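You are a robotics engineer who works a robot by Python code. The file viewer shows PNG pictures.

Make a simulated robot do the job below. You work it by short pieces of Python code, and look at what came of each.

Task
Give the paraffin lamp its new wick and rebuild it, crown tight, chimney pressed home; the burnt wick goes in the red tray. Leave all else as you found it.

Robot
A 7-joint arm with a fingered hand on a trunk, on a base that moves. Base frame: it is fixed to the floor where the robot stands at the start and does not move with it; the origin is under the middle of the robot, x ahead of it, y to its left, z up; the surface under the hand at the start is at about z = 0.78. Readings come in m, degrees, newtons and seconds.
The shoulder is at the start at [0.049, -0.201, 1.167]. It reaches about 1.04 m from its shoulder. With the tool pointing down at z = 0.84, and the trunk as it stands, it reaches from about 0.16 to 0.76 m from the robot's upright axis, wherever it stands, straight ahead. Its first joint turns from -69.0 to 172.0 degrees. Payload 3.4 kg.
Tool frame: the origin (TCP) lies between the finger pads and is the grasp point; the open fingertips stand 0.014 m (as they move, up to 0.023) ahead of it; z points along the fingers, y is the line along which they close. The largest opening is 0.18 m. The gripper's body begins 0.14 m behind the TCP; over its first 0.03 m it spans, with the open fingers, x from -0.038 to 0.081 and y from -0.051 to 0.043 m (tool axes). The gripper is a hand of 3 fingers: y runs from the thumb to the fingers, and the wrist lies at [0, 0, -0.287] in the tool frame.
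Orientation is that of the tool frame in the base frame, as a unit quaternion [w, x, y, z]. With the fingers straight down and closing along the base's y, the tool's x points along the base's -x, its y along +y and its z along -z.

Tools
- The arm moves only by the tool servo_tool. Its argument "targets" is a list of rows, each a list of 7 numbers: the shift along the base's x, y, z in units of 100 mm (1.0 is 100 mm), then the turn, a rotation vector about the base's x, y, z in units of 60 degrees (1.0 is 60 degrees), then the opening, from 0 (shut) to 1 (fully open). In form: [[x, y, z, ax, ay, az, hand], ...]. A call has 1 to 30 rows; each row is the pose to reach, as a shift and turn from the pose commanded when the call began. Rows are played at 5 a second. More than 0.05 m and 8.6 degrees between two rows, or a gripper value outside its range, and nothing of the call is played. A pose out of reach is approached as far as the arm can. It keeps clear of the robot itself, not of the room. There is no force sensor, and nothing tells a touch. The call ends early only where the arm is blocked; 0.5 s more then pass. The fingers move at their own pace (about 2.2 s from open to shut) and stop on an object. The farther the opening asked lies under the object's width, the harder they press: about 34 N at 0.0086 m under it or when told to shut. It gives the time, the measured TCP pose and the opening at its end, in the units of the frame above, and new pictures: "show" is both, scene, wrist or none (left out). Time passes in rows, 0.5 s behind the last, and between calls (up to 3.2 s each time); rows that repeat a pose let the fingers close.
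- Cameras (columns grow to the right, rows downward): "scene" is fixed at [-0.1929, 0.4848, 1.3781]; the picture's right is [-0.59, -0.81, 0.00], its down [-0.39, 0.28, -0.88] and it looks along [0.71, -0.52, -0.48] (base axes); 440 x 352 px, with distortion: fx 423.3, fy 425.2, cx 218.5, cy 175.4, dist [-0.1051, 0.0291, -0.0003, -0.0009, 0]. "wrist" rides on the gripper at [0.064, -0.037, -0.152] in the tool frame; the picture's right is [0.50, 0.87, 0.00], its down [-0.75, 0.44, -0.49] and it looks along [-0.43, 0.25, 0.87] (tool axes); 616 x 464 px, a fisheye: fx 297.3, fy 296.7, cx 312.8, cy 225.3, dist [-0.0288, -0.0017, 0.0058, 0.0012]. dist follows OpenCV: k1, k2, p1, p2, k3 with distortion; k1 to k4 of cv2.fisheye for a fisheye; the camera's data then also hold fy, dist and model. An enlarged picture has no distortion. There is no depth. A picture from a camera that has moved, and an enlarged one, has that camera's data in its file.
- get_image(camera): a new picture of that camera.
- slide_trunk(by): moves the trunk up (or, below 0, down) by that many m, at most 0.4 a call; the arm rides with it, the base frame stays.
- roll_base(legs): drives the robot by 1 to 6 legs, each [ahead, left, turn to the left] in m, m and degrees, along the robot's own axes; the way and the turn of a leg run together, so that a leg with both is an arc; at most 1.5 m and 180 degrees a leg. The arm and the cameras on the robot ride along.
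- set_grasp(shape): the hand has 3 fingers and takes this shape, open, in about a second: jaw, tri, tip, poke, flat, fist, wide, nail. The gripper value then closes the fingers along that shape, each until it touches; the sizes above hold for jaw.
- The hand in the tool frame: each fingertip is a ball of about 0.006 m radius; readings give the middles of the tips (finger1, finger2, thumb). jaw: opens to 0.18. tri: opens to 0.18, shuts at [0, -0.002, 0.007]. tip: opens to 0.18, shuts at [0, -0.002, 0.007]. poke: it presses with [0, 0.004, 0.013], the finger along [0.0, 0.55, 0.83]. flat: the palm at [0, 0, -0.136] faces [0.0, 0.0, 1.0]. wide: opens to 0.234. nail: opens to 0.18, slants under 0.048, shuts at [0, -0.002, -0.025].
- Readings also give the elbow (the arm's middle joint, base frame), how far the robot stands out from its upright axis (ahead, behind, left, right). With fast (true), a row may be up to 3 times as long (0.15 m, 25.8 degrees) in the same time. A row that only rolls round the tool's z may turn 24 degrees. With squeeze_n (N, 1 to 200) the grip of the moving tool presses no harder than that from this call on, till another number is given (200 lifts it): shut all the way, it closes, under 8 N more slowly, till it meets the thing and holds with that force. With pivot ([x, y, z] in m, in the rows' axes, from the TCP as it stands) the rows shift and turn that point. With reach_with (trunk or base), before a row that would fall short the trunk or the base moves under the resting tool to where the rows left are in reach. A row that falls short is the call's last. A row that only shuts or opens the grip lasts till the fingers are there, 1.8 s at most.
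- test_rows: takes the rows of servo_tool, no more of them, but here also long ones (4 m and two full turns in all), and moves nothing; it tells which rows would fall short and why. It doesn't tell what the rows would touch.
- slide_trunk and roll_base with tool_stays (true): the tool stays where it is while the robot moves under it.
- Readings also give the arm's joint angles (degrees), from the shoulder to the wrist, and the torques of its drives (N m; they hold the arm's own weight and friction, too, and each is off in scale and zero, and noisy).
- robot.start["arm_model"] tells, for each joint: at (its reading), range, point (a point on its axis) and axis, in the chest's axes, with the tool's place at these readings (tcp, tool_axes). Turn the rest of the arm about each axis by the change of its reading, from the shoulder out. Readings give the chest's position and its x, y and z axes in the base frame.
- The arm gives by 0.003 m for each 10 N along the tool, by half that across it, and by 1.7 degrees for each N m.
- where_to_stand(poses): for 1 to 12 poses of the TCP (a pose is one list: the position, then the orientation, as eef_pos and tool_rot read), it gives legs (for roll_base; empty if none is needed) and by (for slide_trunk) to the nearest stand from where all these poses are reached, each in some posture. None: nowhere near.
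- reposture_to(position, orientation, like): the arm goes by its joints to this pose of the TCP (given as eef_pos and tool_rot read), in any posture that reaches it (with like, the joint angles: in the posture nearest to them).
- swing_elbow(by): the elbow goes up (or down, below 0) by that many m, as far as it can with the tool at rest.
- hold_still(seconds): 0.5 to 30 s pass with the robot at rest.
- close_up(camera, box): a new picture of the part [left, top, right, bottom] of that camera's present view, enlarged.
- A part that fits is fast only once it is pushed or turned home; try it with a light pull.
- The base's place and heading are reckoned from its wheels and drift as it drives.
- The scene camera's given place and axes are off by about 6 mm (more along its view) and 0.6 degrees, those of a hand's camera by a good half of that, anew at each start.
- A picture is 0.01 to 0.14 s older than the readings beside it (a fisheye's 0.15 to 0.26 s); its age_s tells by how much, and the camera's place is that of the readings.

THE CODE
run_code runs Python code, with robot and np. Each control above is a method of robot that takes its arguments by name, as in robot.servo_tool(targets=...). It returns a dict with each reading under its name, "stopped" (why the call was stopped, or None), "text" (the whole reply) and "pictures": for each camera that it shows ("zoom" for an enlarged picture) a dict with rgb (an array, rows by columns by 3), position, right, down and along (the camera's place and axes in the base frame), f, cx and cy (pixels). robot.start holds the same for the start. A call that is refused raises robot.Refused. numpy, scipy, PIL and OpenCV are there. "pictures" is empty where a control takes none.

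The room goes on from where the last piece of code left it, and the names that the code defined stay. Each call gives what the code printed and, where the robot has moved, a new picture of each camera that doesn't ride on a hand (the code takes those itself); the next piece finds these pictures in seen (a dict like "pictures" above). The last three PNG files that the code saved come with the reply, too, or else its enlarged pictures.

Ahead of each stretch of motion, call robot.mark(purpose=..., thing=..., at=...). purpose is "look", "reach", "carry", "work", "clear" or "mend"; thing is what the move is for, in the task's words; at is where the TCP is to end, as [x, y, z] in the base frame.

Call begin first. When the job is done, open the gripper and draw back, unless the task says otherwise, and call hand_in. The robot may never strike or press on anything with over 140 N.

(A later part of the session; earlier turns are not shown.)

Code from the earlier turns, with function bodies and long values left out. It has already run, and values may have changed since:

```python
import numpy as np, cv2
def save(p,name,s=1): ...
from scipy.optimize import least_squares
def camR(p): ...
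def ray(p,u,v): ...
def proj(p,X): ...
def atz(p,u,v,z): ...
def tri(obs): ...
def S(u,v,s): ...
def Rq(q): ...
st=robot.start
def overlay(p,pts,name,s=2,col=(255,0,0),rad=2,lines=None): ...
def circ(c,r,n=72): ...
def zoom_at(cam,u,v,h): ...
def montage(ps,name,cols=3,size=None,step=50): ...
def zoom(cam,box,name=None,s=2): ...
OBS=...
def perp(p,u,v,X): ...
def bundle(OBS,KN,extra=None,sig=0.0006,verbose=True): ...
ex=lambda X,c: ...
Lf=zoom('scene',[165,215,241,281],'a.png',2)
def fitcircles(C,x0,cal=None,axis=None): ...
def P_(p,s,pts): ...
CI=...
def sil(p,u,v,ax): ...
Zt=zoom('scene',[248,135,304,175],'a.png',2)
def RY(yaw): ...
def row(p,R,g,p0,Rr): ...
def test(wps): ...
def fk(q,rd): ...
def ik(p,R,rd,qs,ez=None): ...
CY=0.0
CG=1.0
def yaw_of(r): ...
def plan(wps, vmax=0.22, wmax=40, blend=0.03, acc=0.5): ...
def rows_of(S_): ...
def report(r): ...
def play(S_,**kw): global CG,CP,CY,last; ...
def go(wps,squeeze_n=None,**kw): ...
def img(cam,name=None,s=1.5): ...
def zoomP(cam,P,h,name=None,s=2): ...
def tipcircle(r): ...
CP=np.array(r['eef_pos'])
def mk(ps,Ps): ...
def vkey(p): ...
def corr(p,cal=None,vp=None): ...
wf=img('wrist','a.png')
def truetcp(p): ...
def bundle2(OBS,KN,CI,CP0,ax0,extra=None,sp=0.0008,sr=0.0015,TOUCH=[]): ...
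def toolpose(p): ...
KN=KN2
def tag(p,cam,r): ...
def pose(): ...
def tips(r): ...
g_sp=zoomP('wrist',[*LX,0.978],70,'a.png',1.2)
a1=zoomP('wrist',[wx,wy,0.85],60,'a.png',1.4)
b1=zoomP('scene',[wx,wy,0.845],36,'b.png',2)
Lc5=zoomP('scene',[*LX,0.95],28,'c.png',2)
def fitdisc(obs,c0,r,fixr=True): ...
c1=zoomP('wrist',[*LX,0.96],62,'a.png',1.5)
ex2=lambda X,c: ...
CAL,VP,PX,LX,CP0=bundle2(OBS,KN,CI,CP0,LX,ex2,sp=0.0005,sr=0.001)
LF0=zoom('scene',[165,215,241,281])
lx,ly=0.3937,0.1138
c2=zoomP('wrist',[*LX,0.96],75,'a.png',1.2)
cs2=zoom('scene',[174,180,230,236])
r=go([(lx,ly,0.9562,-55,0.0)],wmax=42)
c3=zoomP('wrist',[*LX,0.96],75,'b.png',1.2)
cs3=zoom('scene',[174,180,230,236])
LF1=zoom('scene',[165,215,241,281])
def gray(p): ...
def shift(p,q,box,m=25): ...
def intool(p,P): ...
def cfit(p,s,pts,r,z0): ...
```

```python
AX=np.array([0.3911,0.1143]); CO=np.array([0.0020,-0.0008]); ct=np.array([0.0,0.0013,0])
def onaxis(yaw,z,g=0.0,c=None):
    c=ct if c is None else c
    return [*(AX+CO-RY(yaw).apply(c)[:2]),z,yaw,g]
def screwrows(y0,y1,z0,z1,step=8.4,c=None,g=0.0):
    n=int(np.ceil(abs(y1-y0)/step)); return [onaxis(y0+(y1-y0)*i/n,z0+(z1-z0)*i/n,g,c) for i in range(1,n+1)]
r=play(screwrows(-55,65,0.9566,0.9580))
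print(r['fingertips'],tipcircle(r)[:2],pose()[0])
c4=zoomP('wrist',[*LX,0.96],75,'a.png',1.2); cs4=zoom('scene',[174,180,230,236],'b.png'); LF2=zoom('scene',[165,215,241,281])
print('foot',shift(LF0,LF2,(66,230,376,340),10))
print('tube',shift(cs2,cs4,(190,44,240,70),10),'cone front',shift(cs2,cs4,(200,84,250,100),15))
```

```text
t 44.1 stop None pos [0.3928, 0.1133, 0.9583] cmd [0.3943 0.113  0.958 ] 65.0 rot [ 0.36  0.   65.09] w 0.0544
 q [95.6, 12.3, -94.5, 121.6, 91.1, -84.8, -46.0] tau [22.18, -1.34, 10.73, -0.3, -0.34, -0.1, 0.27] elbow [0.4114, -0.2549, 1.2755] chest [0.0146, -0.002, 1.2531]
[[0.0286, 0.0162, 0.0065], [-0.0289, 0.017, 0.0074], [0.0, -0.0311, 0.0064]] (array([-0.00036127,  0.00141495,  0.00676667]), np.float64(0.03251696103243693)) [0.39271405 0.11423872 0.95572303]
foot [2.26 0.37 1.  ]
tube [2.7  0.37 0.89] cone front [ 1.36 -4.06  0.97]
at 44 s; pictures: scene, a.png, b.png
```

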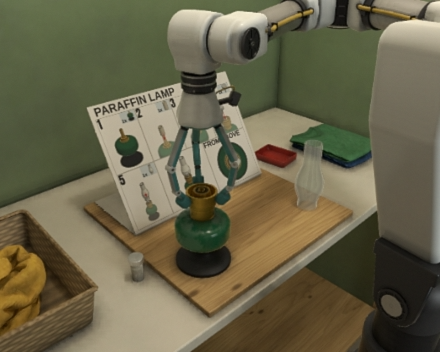

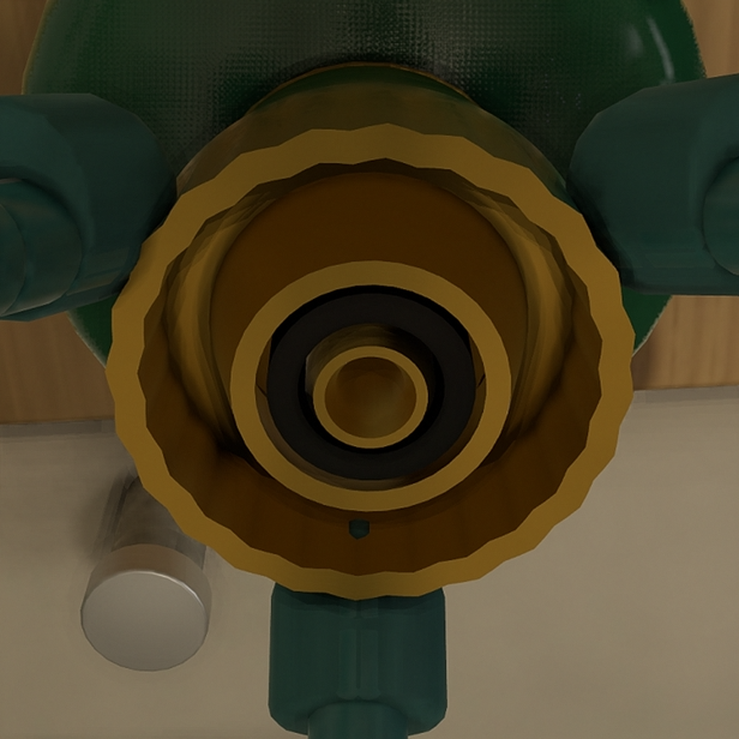

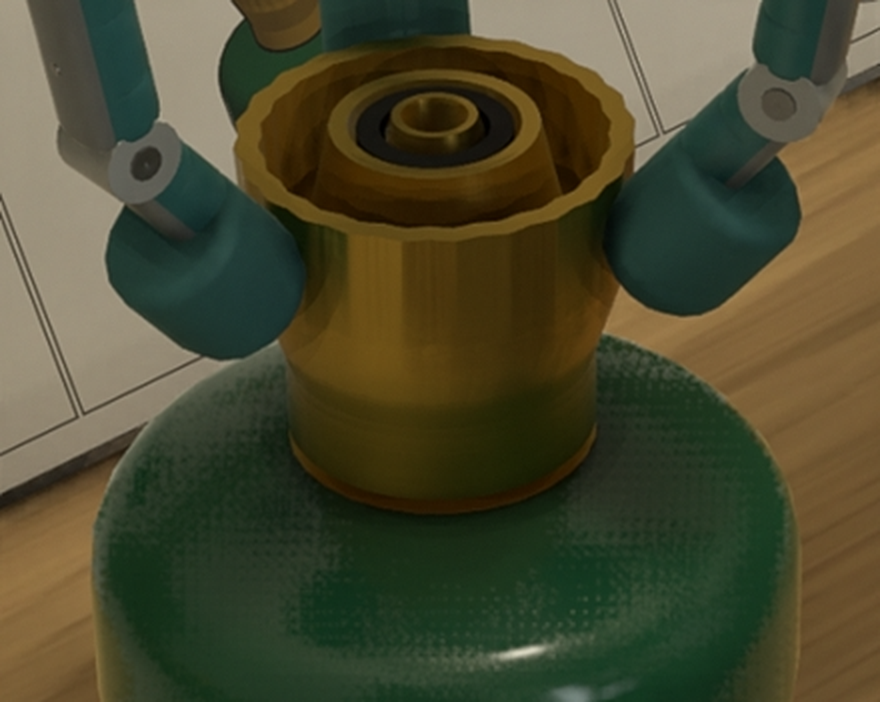

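```python
P=atz(corr(c4),*S(371,397,1.2),0.9653); print(np.round(P,4),np.round(intool(c4,P)*1000,1))
ct=np.array([0.0,0.0016,0])
r=play(screwrows(65,185,0.9580,0.9590))
print(r['fingertips'],tipcircle(r)[:2],pose()[0])
c5=zoomP('wrist',[*LX,0.96],75,'a.png',1.2); cs5=zoom('scene',[174,180,230,236],'b.png'); LF3=zoom('scene',[165,215,241,281])
print('foot',shift(LF0,LF3,(66,230,376,340),10))
print('tube',shift(cs2,cs5,(190,44,240,70),10),'cone front',shift(cs2,cs5,(200,84,250,100),20))
```

```text
[0.3915 0.1142 0.9653] [ 0.5  1.1 -9.6]
t 47.7 stop None pos [0.3906, 0.1156, 0.9593] cmd [0.393  0.1151 0.959 ] 185.0 rot [  -0.35   -0.18 -175.07] w 0.0542
 q [94.3, 11.8, -94.1, 121.2, 90.6, -85.8, -165.8] tau [24.2, -1.13, 12.0, -0.71, -0.93, 0.23, 0.26] elbow [0.4109, -0.2511, 1.2743] chest [0.0123, -0.0026, 1.2576]
[[0.0293, 0.0175, 0.0064], [-0.0275, 0.017, 0.008], [0.0, -0.0311, 0.0064]] (array([0.00103948, 0.00140552, 0.00693333]), np.float64(0.03252213781243311)) [0.39018726 0.11621604 0.95714349]
foot [2.27 0.38 1.  ]
tube [2.66 0.34 0.9 ] cone front [ 0.62 -7.4   0.96]
at 48 s; pictures: scene, a.png, b.png
```

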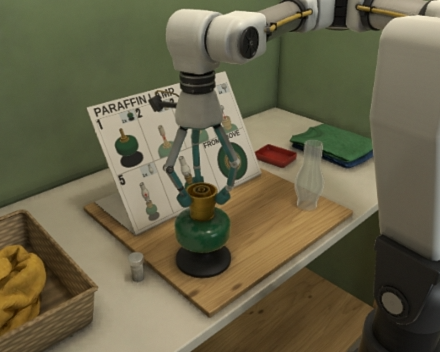

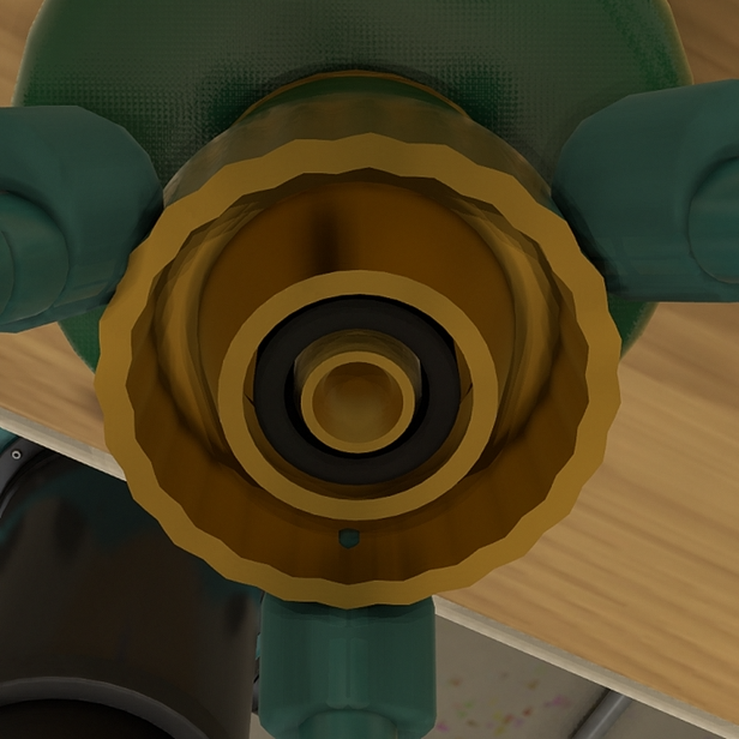

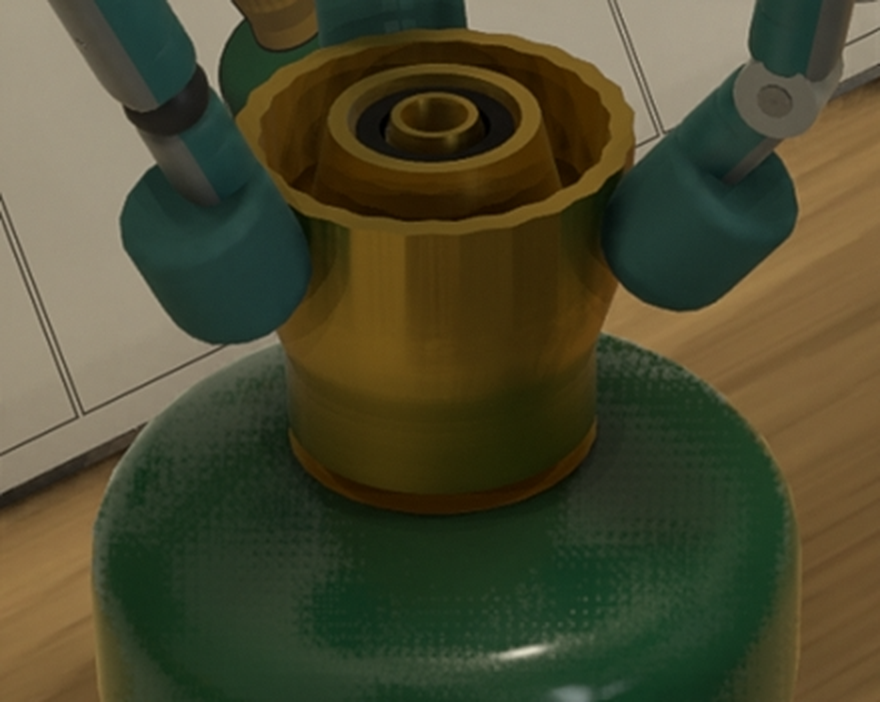

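```python
def roll(y1,step=23.6):
    n=int(np.ceil(abs(y1-CY)/step)); return [[*CP,CY+(y1-CY)*i/n,CG] for i in range(1,n+1)]
cen=AX+CO
r=play([[*cen,0.9582,185,0.36],[*cen,0.9582,185,0.41]])
r=play(roll(-145))
print(pose()[0])
c6=zoomP('wrist',[*LX,0.96],75,'a.png',1.2)
P=atz(corr(c6),*S(369,395,1.2),0.9653)
r=play([onaxis(-145,0.9582,0.0,c=ct*0.5)],squeeze_n=30)
print(r['fingertips'],tipcircle(r)[:2],pose()[0])
ct=np.array([0.0,0.0012,0])
r=play(screwrows(-145,-55,0.9585,0.9595))
print(r['fingertips'],tipcircle(r)[:2],pose()[0])
cs6=zoom('scene',[174,180,230,236],'b.png'); LF3=zoom('scene',[165,215,241,281])
print('foot',shift(LF0,LF3,(66,230,376,340),10))
print('tube',shift(cs2,cs6,(190,44,240,70),10),'cone front',shift(cs2,cs6,(200,84,250,100),25))
```

```text
t 48.9 stop None pos [0.3905, 0.1125, 0.9596] cmd [0.3931 0.1135 0.9582] 185.0 rot [  -0.35    0.   -175.07] w 0.074
 q [94.2, 12.2, -94.1, 121.3, 90.5, -85.8, -166.0] tau [21.01, -0.79, 9.11, -0.61, -0.49, -0.1, 0.33] elbow [0.4129, -0.2491, 1.2728] chest [0.0114, -0.0025, 1.2586]
t 52.9 stop None pos [0.3903, 0.1143, 0.9591] cmd [0.3931 0.1135 0.9582] -145.0 rot [  -0.15   -0.15 -145.09] w 0.0739
 q [96.9, 11.8, -96.2, 121.3, 91.8, -83.1, 164.3] tau [21.82, 0.36, 9.57, -0.31, -0.48, -0.14, 0.33] elbow [0.4128, -0.2473, 1.2875] chest [0.0125, -0.0017, 1.2568]
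[0.39127345 0.11476827 0.95874728]
t 54.2 stop None pos [0.3893, 0.114, 0.9576] cmd [0.3926 0.1142 0.9582] -145.0 rot [  -0.15   -0.15 -144.98] w 0.0536
 q [96.9, 11.8, -96.2, 121.5, 91.7, -83.1, 164.4] tau [22.46, 0.17, 9.35, -1.06, -0.77, -0.69, 0.34] elbow [0.4128, -0.2473, 1.2875] chest [0.0125, -0.0013, 1.2568]
[[0.0282, 0.0167, 0.007], [-0.0287, 0.0153, 0.0068], [0.0006, -0.0315, 0.0055]] (array([0.00012462, 0.00077428, 0.00643333]), np.float64(0.03227778351588672)) [0.39004016 0.1151472  0.95707044]
t 57.5 stop None pos [0.3911, 0.112, 0.9585] cmd [0.3921 0.1128 0.9595] -55.0 rot [  0.24  -0.24 -54.92] w 0.0538
 q [95.6, 12.3, -95.1, 122.1, 90.7, -84.5, 74.6] tau [23.81, 0.21, 11.59, -0.68, -0.74, -0.34, 0.29] elbow [0.4096, -0.2516, 1.2829] chest [0.0128, -0.0015, 1.2571]
[[0.0278, 0.0172, 0.0071], [-0.0282, 0.0173, 0.0074], [0.0004, -0.0301, 0.005]] (array([-0.0002275 ,  0.00184965,  0.0065    ]), np.float64(0.031955813078203436)) [0.39063248 0.11202368 0.9577394 ]
foot [2.24 0.32 1.  ]
tube [2.64 0.3  0.89] cone front [ 2.59 -9.89  0.98]
at 58 s; pictures: scene, a.png, b.png
```

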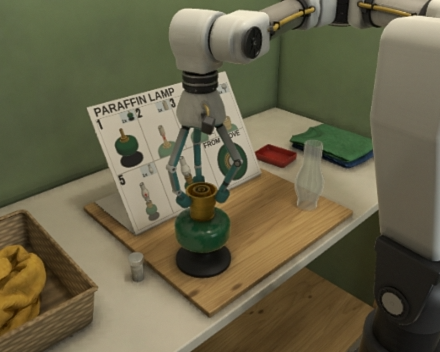

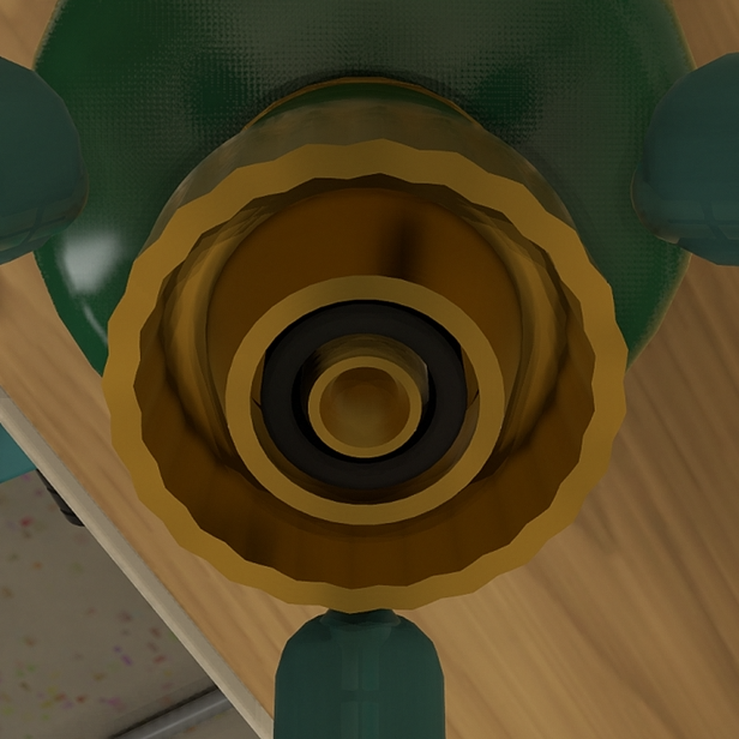

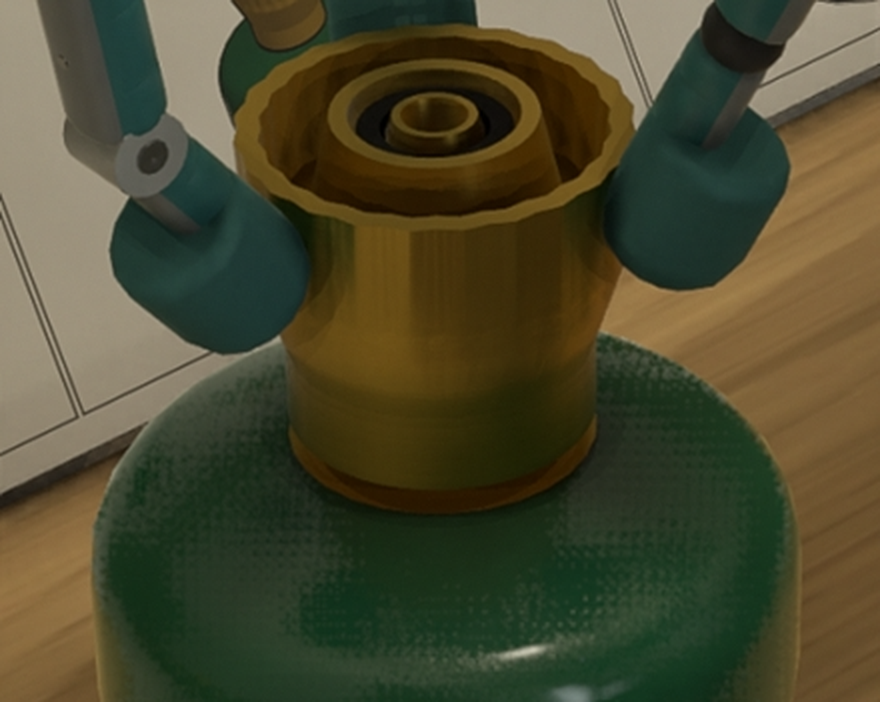

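```python
r=play(screwrows(-55,72,0.9595,0.9604))
print(r['fingertips'],tipcircle(r)[:2],pose()[0])
cs7=zoom('scene',[174,180,230,236],'b.png'); LF3=zoom('scene',[165,215,241,281])
print('foot',shift(LF0,LF3,(66,230,376,340),10))
print('cone front',shift(cs6,cs7,(200,74,250,90),25))
```

```text
t 61.2 stop None pos [0.3928, 0.1135, 0.9594] cmd [0.3942 0.1131 0.9604] 72.0 rot [ 0.24  0.12 71.77] w 0.0535
 q [95.6, 12.4, -94.1, 121.4, 91.5, -85.2, -52.9] tau [25.47, 0.24, 12.17, -0.9, -0.91, -0.41, 0.26] elbow [0.412, -0.2503, 1.2754] chest [0.0148, -0.0016, 1.2538]
[[0.0278, 0.0172, 0.0071], [-0.0282, 0.0173, 0.0074], [0.0004, -0.0301, 0.005]] (array([-0.0002275 ,  0.00184965,  0.0065    ]), np.float64(0.031955813078203436)) [0.39335203 0.11469576 0.9586765 ]
foot [2.27 0.32 1.  ]
cone front [ 0.22 -3.07  0.98]
at 61 s; pictures: scene, b.png
```

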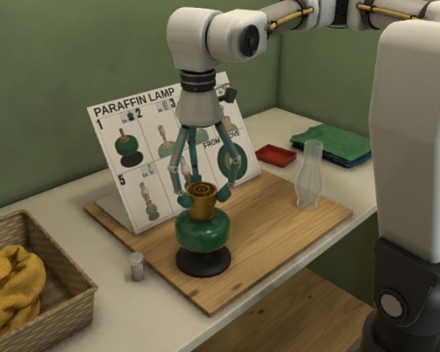

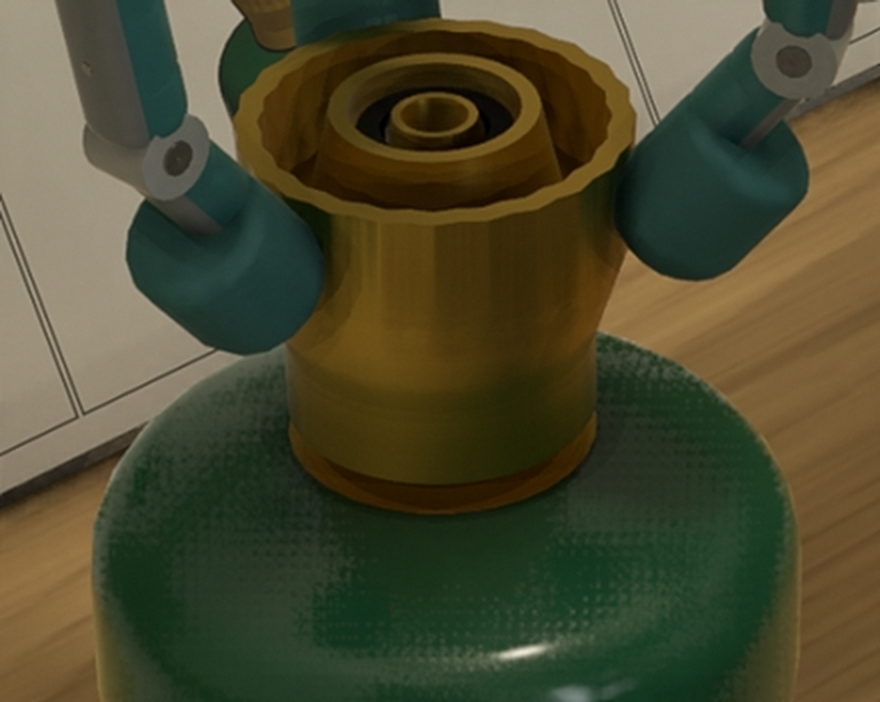

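```python
r=play(screwrows(72,187,0.9603,0.9610))
print(r['fingertips'],tipcircle(r)[:2],pose()[0])
cs8=zoom('scene',[174,180,230,236],'b.png'); LF3=zoom('scene',[165,215,241,281])
print('foot',shift(LF0,LF3,(66,230,376,340),10))
print('cone front',shift(cs6,cs8,(200,74,250,90),25))
```

```text
t 64.6 stop None pos [0.3903, 0.1143, 0.962] cmd [0.393  0.1147 0.961 ] 187.0 rot [-3.5000e-01 -1.7000e-01 -1.7278e+02] w 0.0539
 q [94.0, 12.0, -93.3, 121.2, 90.6, -86.6, -168.0] tau [24.32, 0.13, 11.8, -1.57, -1.19, -0.76, 0.26] elbow [0.4116, -0.2508, 1.2702] chest [0.0127, -0.0026, 1.2571]
[[0.0285, 0.0163, 0.0057], [-0.0282, 0.0173, 0.0074], [0.0, -0.031, 0.0065]] (array([-0.00012319,  0.00131038,  0.00653333]), np.float64(0.0323106109315494)) [0.39048128 0.11527103 0.96081093]
foot [2.31 0.33 1.  ]
cone front [ 0.45 -5.84  0.97]
at 65 s; pictures: scene, b.png
```

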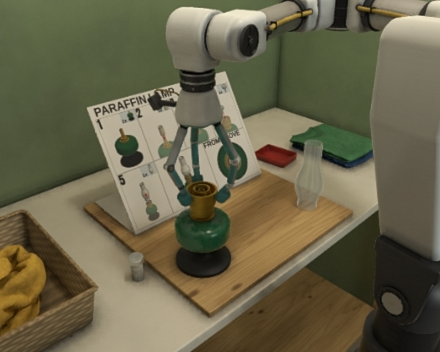

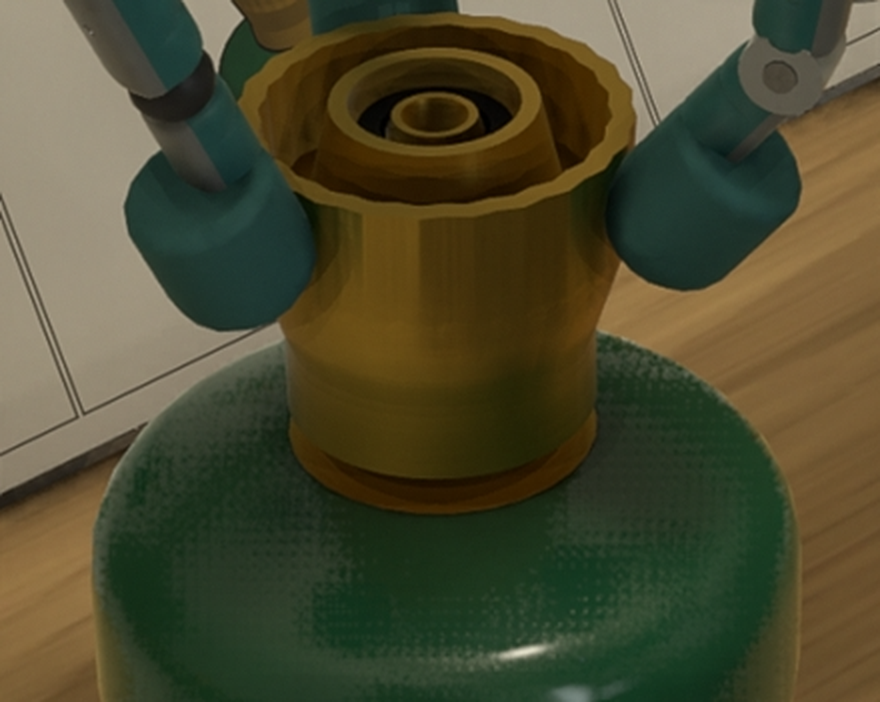

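```python
r=play([[*cen,0.9608,187,0.36],[*cen,0.9608,187,0.41]])
r=play(roll(-62))
print(pose()[0])
r=play([onaxis(-62,0.9608,0.0,c=ct*0.5)],squeeze_n=30)
print(r['fingertips'],tipcircle(r)[:2],pose()[0])
r=play(screwrows(-62,20,0.9611,0.9624))
print(r['fingertips'],tipcircle(r)[:2],pose()[0])
cs9=zoom('scene',[174,180,230,236],'b.png'); LF3=zoom('scene',[165,215,241,281])
print('foot',shift(LF0,LF3,(66,230,376,340),10))
print('cone front',shift(cs6,cs9,(200,74,250,90),25))
```

```text
t 66.6 stop None pos [0.3905, 0.1151, 0.9611] cmd [0.3931 0.1135 0.9608] 187.0 rot [  -0.35    0.   -172.89] w 0.0742
 q [93.9, 12.1, -93.3, 121.1, 90.6, -86.6, -168.1] tau [21.06, -0.95, 9.09, -0.76, -0.56, -0.06, 0.35] elbow [0.4116, -0.2508, 1.2702] chest [0.0122, -0.0015, 1.2585]
t 70.0 stop None pos [0.39, 0.1146, 0.9607] cmd [0.3931 0.1135 0.9608] -62.0 rot [ -0.12  -0.24 -62.1 ] w 0.0742
 q [96.8, 11.9, -94.7, 121.6, 92.1, -84.6, 81.5] tau [21.04, -0.67, 9.0, -1.28, -0.53, -0.02, 0.38] elbow [0.4088, -0.2494, 1.2803] chest [0.0137, -0.002, 1.2531]
[0.39072472 0.1134128  0.9616455 ]
t 71.5 stop None pos [0.3908, 0.114, 0.9597] cmd [0.3926 0.1132 0.9608] -62.0 rot [  0.12  -0.12 -62.01] w 0.0528
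 q [96.7, 12.1, -94.9, 121.9, 91.8, -84.5, 81.5] tau [23.53, 0.7, 11.15, -1.69, -1.3, -0.09, 0.35] elbow [0.4097, -0.2516, 1.2822] chest [0.0138, -0.0021, 1.2531]
[[0.0281, 0.0161, 0.0068], [-0.0271, 0.0168, 0.0061], [0.0, -0.0303, 0.0058]] (array([0.0003069 , 0.00122287, 0.00623333]), np.float64(0.03152436129896244)) [0.39107711 0.11363402 0.95857573]
t 74.1 stop None pos [0.3923, 0.1136, 0.9622] cmd [0.3935 0.1124 0.9624] 20.0 rot [ 0.35 -0.12 20.15] w 0.0527
 q [94.7, 12.4, -93.8, 121.7, 90.7, -85.7, -0.9] tau [21.46, -0.11, 9.71, -0.37, -0.59, -0.21, 0.29] elbow [0.4077, -0.2531, 1.2788] chest [0.0128, -0.0029, 1.2587]
[[0.0284, 0.0171, 0.0073], [-0.0271, 0.0168, 0.0061], [0.0003, -0.0292, 0.0052]] (array([0.00072964, 0.00221635, 0.0062    ]), np.float64(0.03141928927323924)) [0.39158859 0.11563681 0.96332801]
foot [2.28 0.31 1.  ]
cone front [ -0.05 -14.76   0.82]
at 74 s; pictures: scene, b.png
```

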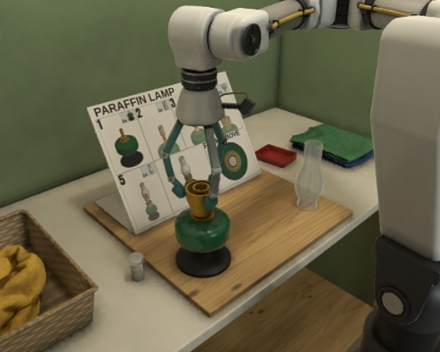

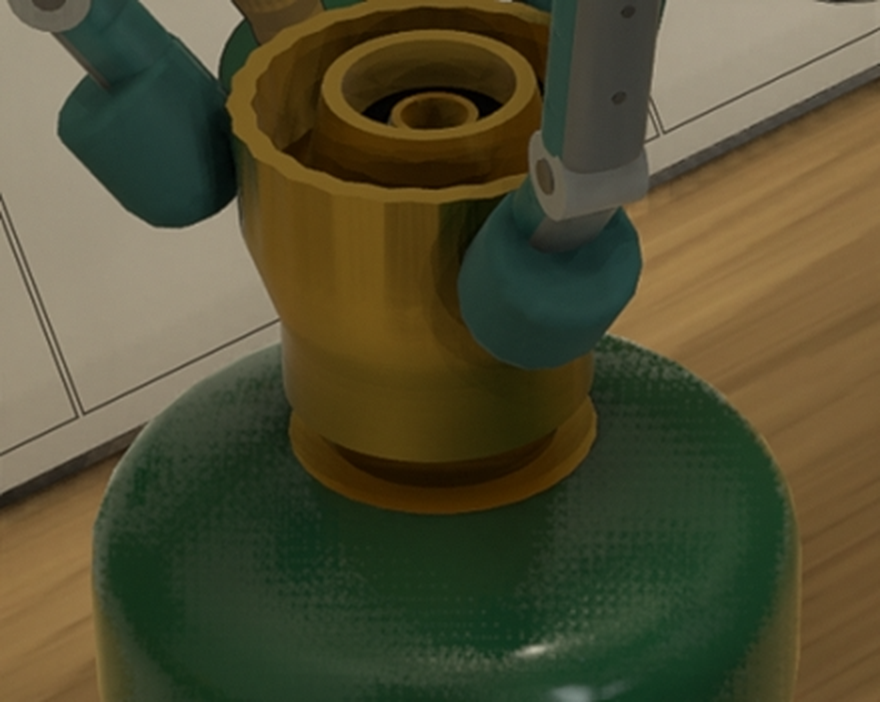

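```python
CR=np.array([0.432,-0.05])
robot.mark(purpose='carry',thing='crown',at=[*CR,0.842])
p_=CP[:2]+[-0.0004,-0.0006]
r=go([(*p_,0.967,20,0,0.03),(*p_,1.028,20,0,0.06)],blend=0.002)
print(r['fingertips'],pose()[0])
cs10=zoomP('scene',[*AX,0.975],45,'b.png')
c10=zoomP('wrist',[*AX,1.0],90,'a.png',1.3)
```

```text
t 75.7 stop None pos [0.391, 0.1128, 1.0291] cmd [0.3931 0.1118 1.028 ] 20.0 rot [ 0.12  0.12 20.04] w 0.0527
 q [101.2, 12.5, -87.3, 120.8, 100.3, -89.4, -1.6] tau [22.03, -0.37, 9.7, -2.14, -0.47, -0.25, 0.32] elbow [0.409, -0.2509, 1.3141] chest [0.0129, -0.0038, 1.2519]
[[0.0284, 0.0171, 0.0073], [-0.0271, 0.0168, 0.0061], [0.0003, -0.0292, 0.0052]] [0.39108273 0.11376403 1.02927796]
at 76 s; pictures: scene, b.png, a.png
```

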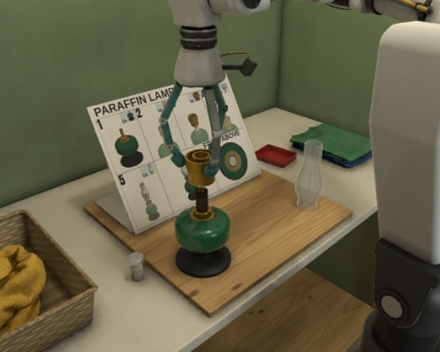

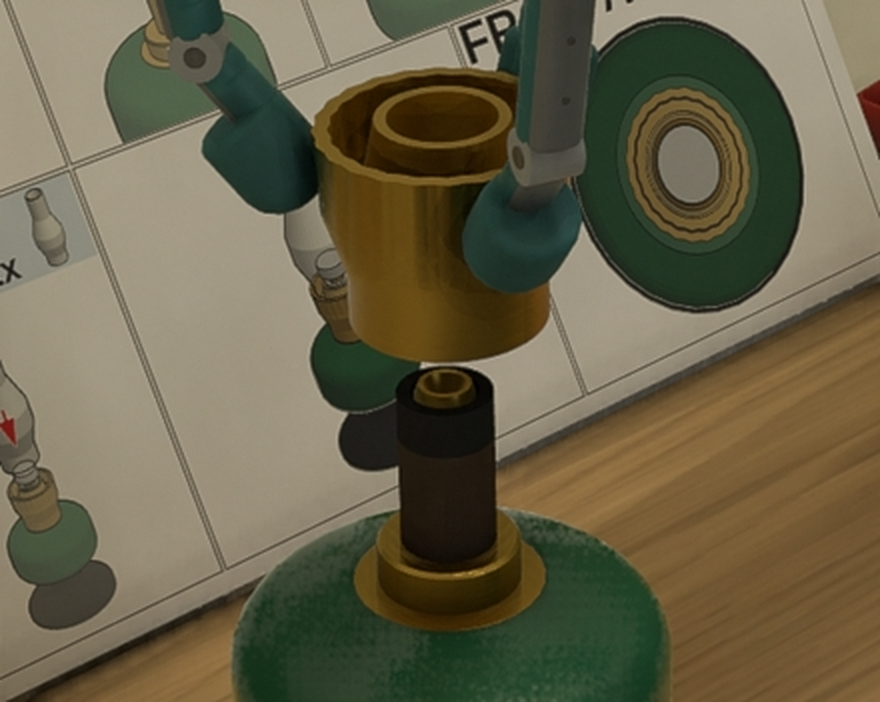

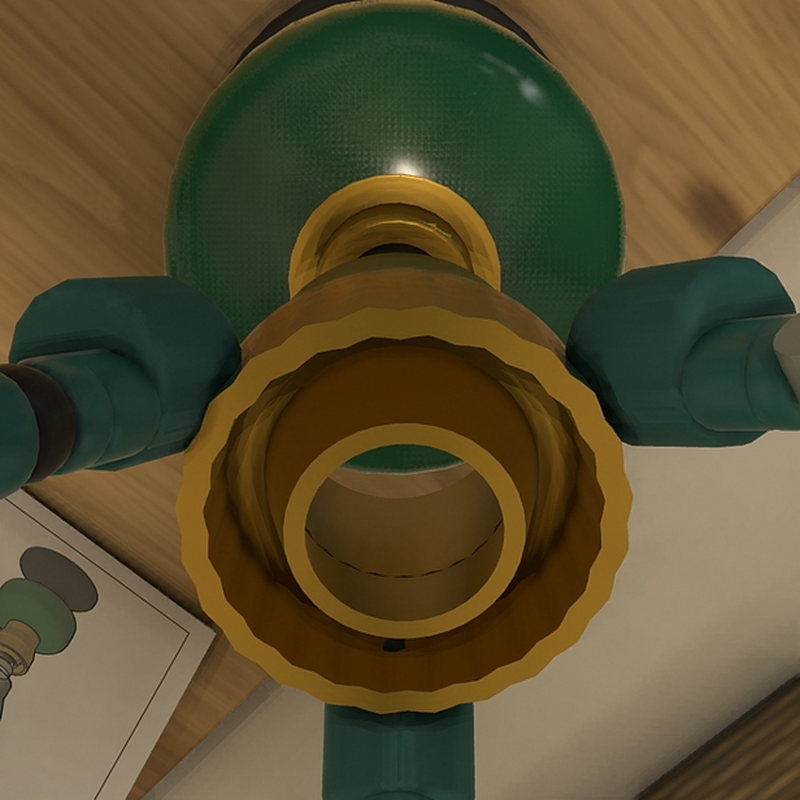

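```python
x=fitcircles({'b':P_(cs10,2,[(349,322),(375,347),(420,360),(460,361),(510,351),(545,325)])},[0.3912,0.1145,0.985,0.0248],axis=np.array([0.3908,0.1152]))
r=go([(0.425,-0.02,1.025,50,0),(*CR,0.95,60,0),(*CR,0.86,60,0,0.12),(*CR,0.8402,60,0,0.03)],blend=0.03)
print(r['fingertips'],pose()[0])
cs11=zoomP('scene',[*CR,0.82],32,'b.png')
LW=zoomP('scene',[*AX,0.94],28,'c.png')
```

```text
axis [0.3908 0.1152] rms 1.3999687888085197
b [0.9851 0.0229]
t 78.7 stop None pos [0.429, -0.0493, 0.8412] cmd [ 0.432  -0.05    0.8402] 60.0 rot [ 0.12  0.36 59.75] w 0.0525
 q [81.4, 35.8, -101.3, 127.3, 72.9, -81.7, -56.3] tau [20.32, 0.32, 8.53, 2.06, -0.58, -0.05, 0.36] elbow [0.353, -0.4017, 1.1894] chest [0.0125, -0.0046, 1.2566]
[[0.0268, 0.0176, 0.0067], [-0.0278, 0.0168, 0.0069], [0.0003, -0.0292, 0.0052]] [ 0.42954818 -0.04847933  0.84065425]
at 79 s; pictures: scene, b.png, c.png
```

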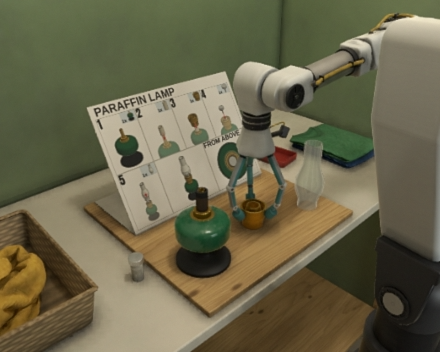

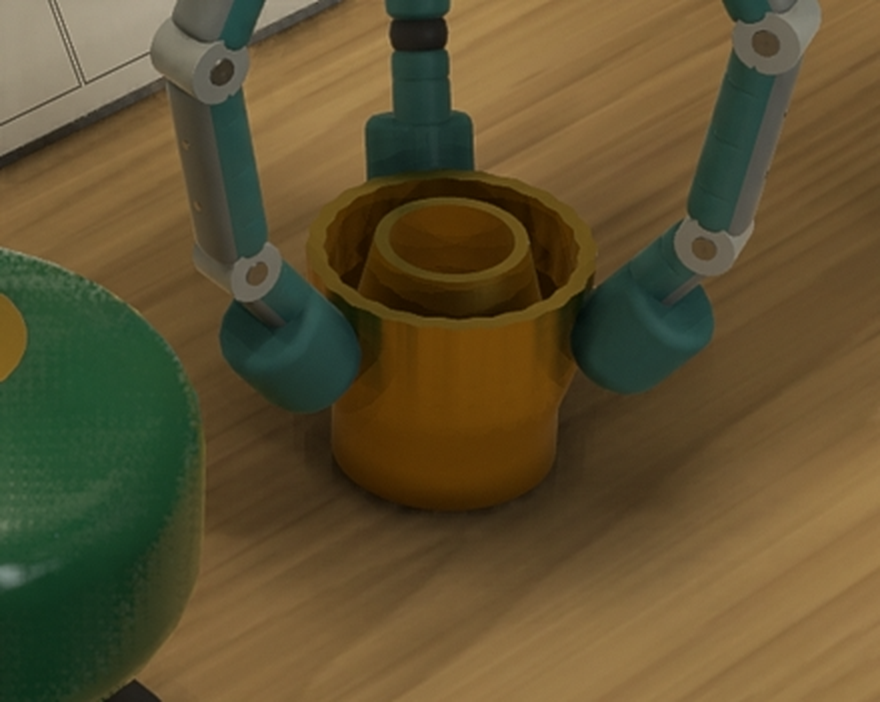

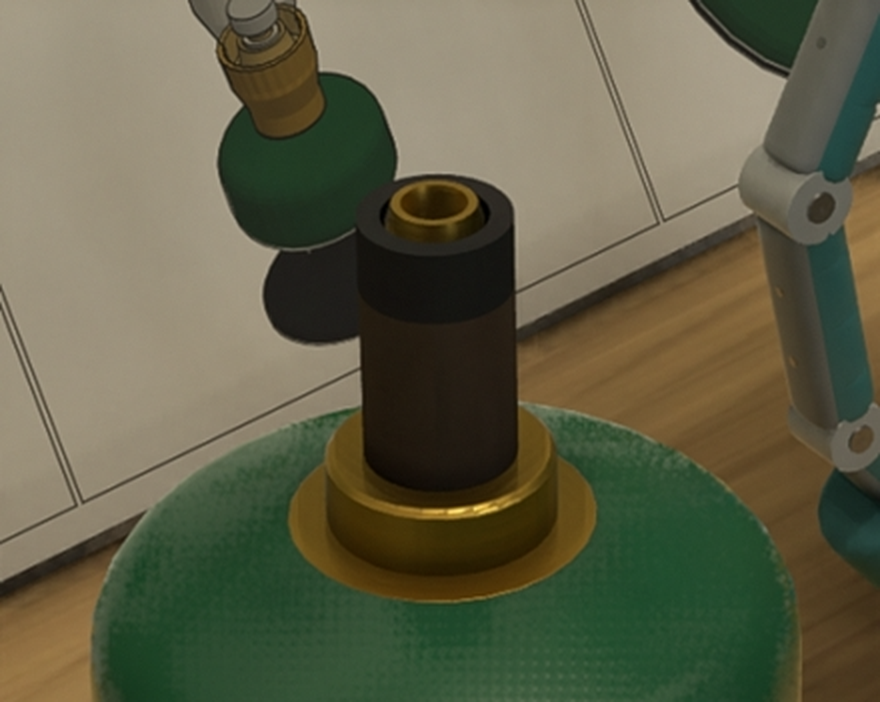

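```python
robot.mark(purpose='clear',thing='crown',at=[*CR,0.9])
r=play([[*CR,0.8405,60,0.34],[*CR,0.8405,60,0.42]])
robot.mark(purpose='reach',thing='burnt wick',at=[*cen,0.961])
r=go([(*CR,0.90,60,0.43,0.12),(*CR,1.015,60,0.34),(*cen,1.015,60,0.25),(*cen,0.995,60,0.24,0.08)],blend=0.035)
print(r['fingertips'],pose()[0])
k1=zoomP('wrist',[*AX,0.96],55,'a.png',1.4)
ks1=zoomP('scene',[*AX,0.965],32,'b.png')
CRs=zoomP('scene',[*CR,0.82],32,'c.png')
```

```text
t 80.3 stop None pos [0.4287, -0.0496, 0.8412] cmd [ 0.432  -0.05    0.8405] 60.0 rot [ 0.12  0.36 59.75] w 0.0742
 q [81.4, 35.9, -101.3, 127.4, 72.8, -81.7, -56.3] tau [20.27, -0.49, 8.71, 1.73, -0.5, -0.13, 0.37] elbow [0.353, -0.4017, 1.1894] chest [0.0123, -0.0046, 1.2566]
t 83.1 stop None pos [0.3896, 0.1137, 0.9977] cmd [0.3931 0.1135 0.995 ] 60.0 rot [ 0.12  0.36 59.75] w 0.0444
 q [95.6, 12.4, -89.0, 121.3, 94.5, -89.6, -40.8] tau [20.86, 0.1, 9.09, -0.89, -0.55, -0.06, 0.34] elbow [0.4126, -0.2505, 1.2849] chest [0.0127, -0.0023, 1.2592]
[[0.0245, 0.0144, 0.0073], [-0.0241, 0.0131, 0.0074], [-0.0011, -0.0283, 0.0074]] [0.3904525  0.11363262 0.99701131]
at 83 s; pictures: scene, a.png, b.png, c.png
```

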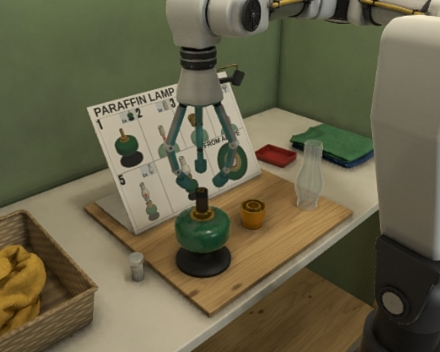

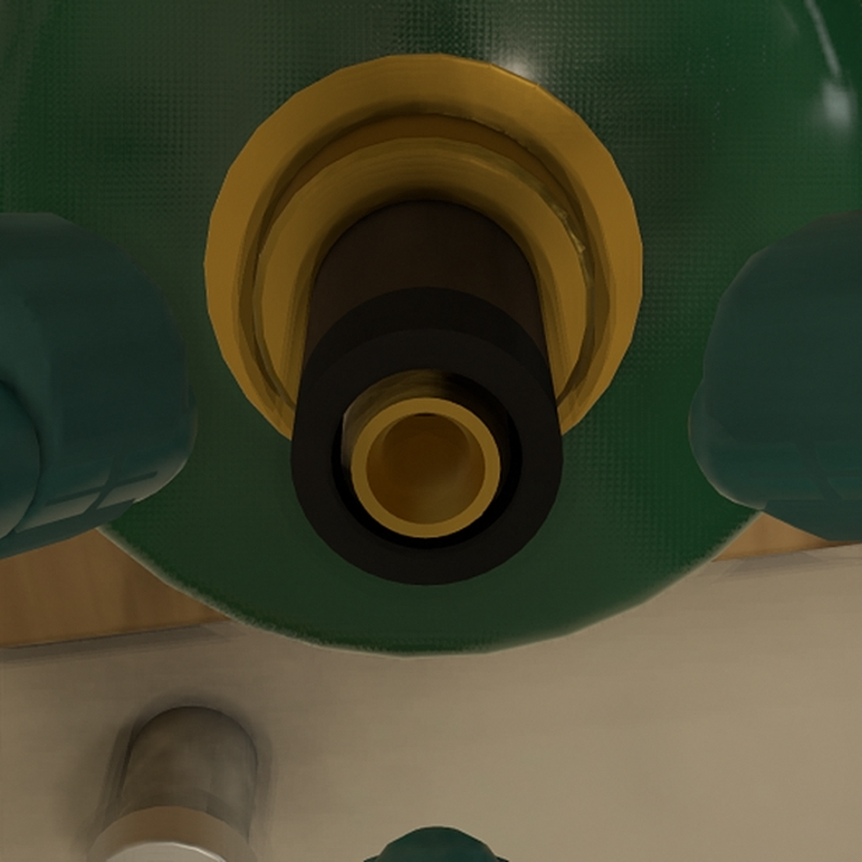

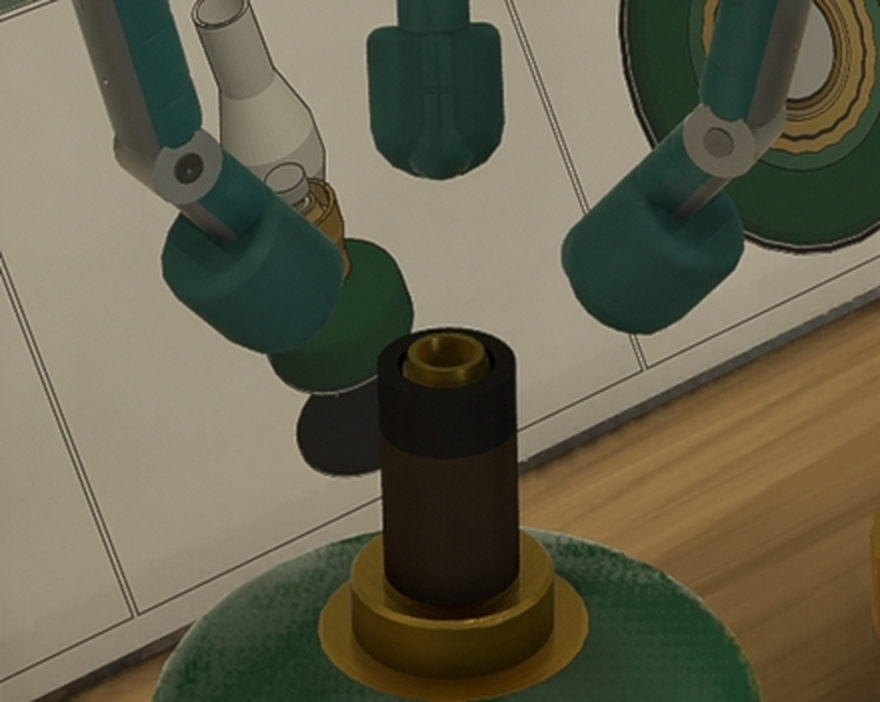

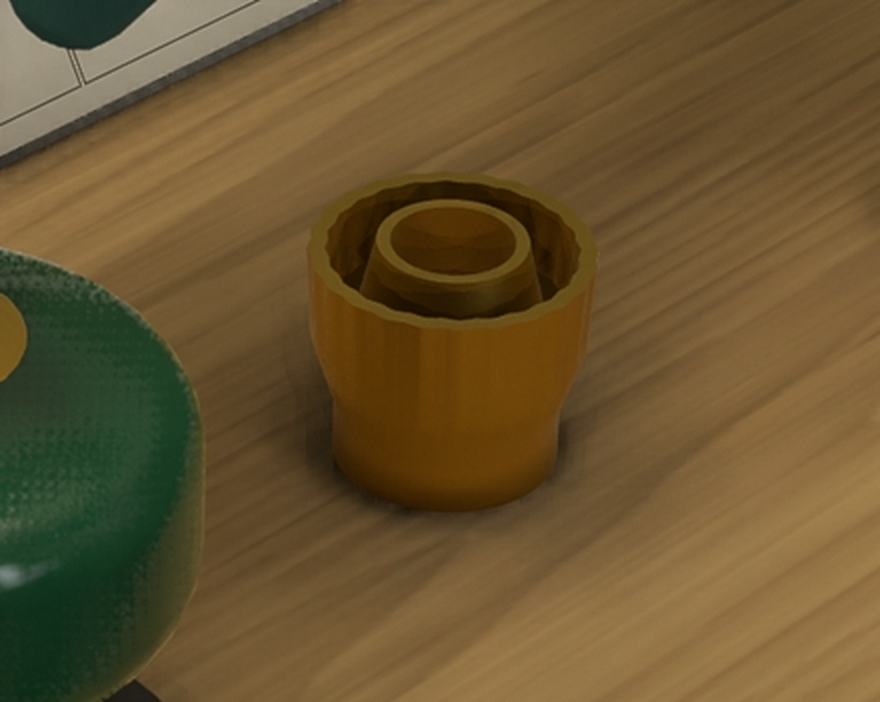

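```python
P=atz(corr(k1),*S(426,467,1.4),0.9653); print('tube',np.round(P,4),'tcp',k1['tp'],np.round(intool(k1,P)*1000,1))
print(tri([(corr(k1),*S(426,467,1.4)),(corr(ks1),*S(445,352,2))]))
print('wick top',tri([(corr(k1),*S(427,455,1.4)),(corr(ks1),*S(446,365,2))]))
for n,uv in dict(tubeL=(385,222),tubeR=(481,220),wL=(356,215),wR=(513,213),wbL=(364,447),wbR=(518,443),bossL=(326,465),bossR=(557,460),boss2L=(329,520),flL=(288,520),flR=(597,512)).items(): print(n,sil(LW,*S(*uv,2),AX))
tag(Zt,'scene',st); tag(wf,'wrist',st)
cs_=[(548,462,207,96),(760,318,182,10),(320,183,88,76),(103,312,109,155)]
TRY=[]
for a,b,c,d in cs_:
    X,e=tri([(corr(Zt),*S(a,b,2)),(corr(wf),*S(c,d,1.5))]); TRY.append(X); print(np.round(X,4),np.round(e,4))
print(np.mean(TRY,0))
```

```text
tube [0.3915 0.1137 0.9653] tcp [0.3904525  0.11363262 0.99701131] [-0.7 -1.  31.7]
(array([0.3915602 , 0.1138614 , 0.96514566]), [np.float64(0.00011528231446742394), np.float64(0.00011528231446737122)])
wick top (array([0.39147164, 0.11376586, 0.96255694]), [np.float64(0.00013287095631256808), np.float64(0.0001328709563124363)])
tubeL (np.float64(0.9624), 0.0073)
tubeR (np.float64(0.9622), -0.0071)
wL (np.float64(0.9638), 0.0116)
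wR (np.float64(0.9634), -0.012)
wbL (np.float64(0.9223), 0.0116)
wbR (np.float64(0.9222), -0.0121)
bossL (np.float64(0.9194), 0.0175)
bossR (np.float64(0.9191), -0.0181)
boss2L (np.float64(0.9092), 0.0174)
flL (np.float64(0.9097), 0.0237)
flR (np.float64(0.9095), -0.0241)
[ 0.5984 -0.3105  0.8082] [0.0038 0.0038]
[ 0.6182 -0.3851  0.8098] [0.0033 0.0033]
[ 0.7279 -0.3651  0.8052] [0.0005 0.0005]
[ 0.7069 -0.2886  0.8061] [0.0002 0.0002]
[ 0.66283814 -0.33733036  0.80734086]
at 83 s; pictures: none, as the robot has not moved
```

```python
AX=np.array([0.3915,0.1138]); cen=np.array([0.3940,0.1135])
r=go([(*cen,0.959,60,0.18,0.06)])
r=play([[*cen,0.959,60,0.0]],squeeze_n=12)
print(r['fingertips'],tipcircle(r)[:2],pose()[0])
k2=zoomP('wrist',[*AX,0.955],55,'a.png',1.2)
ks2=zoomP('scene',[*AX,0.955],32,'b.png')
TR_=np.array([0.665,-0.340])
robot.mark(purpose='carry',thing='burnt wick',at=[*TR_,0.824])
r=go([(*cen,1.018,60,0.0,0.06)])
print(r['fingertips'],tipcircle(r)[:2],pose()[0])
ks3=zoomP('scene',[*AX,0.975],40,'c.png'); k3=zoomP('wrist',[*AX,0.99],55)
print(robot.test_rows(targets=rows_of([[0.56,-0.18,1.03,60,0],[*TR_,1.0,60,0],[*TR_,0.82,60,0]]))['text'])
```

```text
t 84.4 stop None pos [0.3924, 0.1158, 0.969] cmd [0.394  0.1135 0.959 ] 60.0 rot [ 0.72 -0.48 59.74] w 0.033
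 q [94.7, 12.5, -91.6, 121.3, 91.6, -87.2, -41.1] tau [12.79, -0.4, 0.53, -0.92, 0.72, -0.33, 0.3] elbow [0.4106, -0.2522, 1.2708] chest [0.0123, -0.0028, 1.2528]
t 85.7 stop None pos [0.3922, 0.1133, 0.9605] cmd [0.394  0.1135 0.959 ] 60.0 rot [ 0.    0.36 59.75] w 0.0202
 q [94.2, 12.3, -92.5, 121.4, 91.1, -87.1, -40.8] tau [21.58, -0.04, 9.39, -0.5, -0.48, -0.15, 0.34] elbow [0.4142, -0.2513, 1.2683] chest [0.013, -0.0023, 1.2532]
[[0.0145, 0.0079, 0.0072], [-0.0133, 0.0068, 0.0079], [0.0002, -0.0144, 0.006]] (array([0.00085461, 0.0009152 , 0.00703333]), np.float64(0.015329186128308477)) [0.39280227 0.11494055 0.96146307]
t 87.4 stop None pos [0.3916, 0.1125, 1.0191] cmd [0.394  0.1135 1.018 ] 60.0 rot [ 0.12  0.36 59.75] w 0.021
 q [98.4, 12.3, -86.7, 120.8, 98.1, -90.7, -41.2] tau [21.91, -0.49, 9.44, -1.83, -0.39, -0.22, 0.31] elbow [0.409, -0.2512, 1.2983] chest [0.0129, -0.0023, 1.2532]
[[0.0145, 0.0079, 0.0072], [-0.013, 0.0082, 0.0067], [0.0002, -0.0144, 0.006]] (array([0.00067343, 0.00103139, 0.00663333]), np.float64(0.015438646555024301)) [0.39178797 0.11429744 1.01774044]
every row is in reach
fingertips at the last pose, as now bent (base frame): [[0.649, -0.348, 0.813], [0.663, -0.324, 0.813], [0.675, -0.347, 0.814]]
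at 87 s; pictures: scene, a.png, b.png, c.png
```

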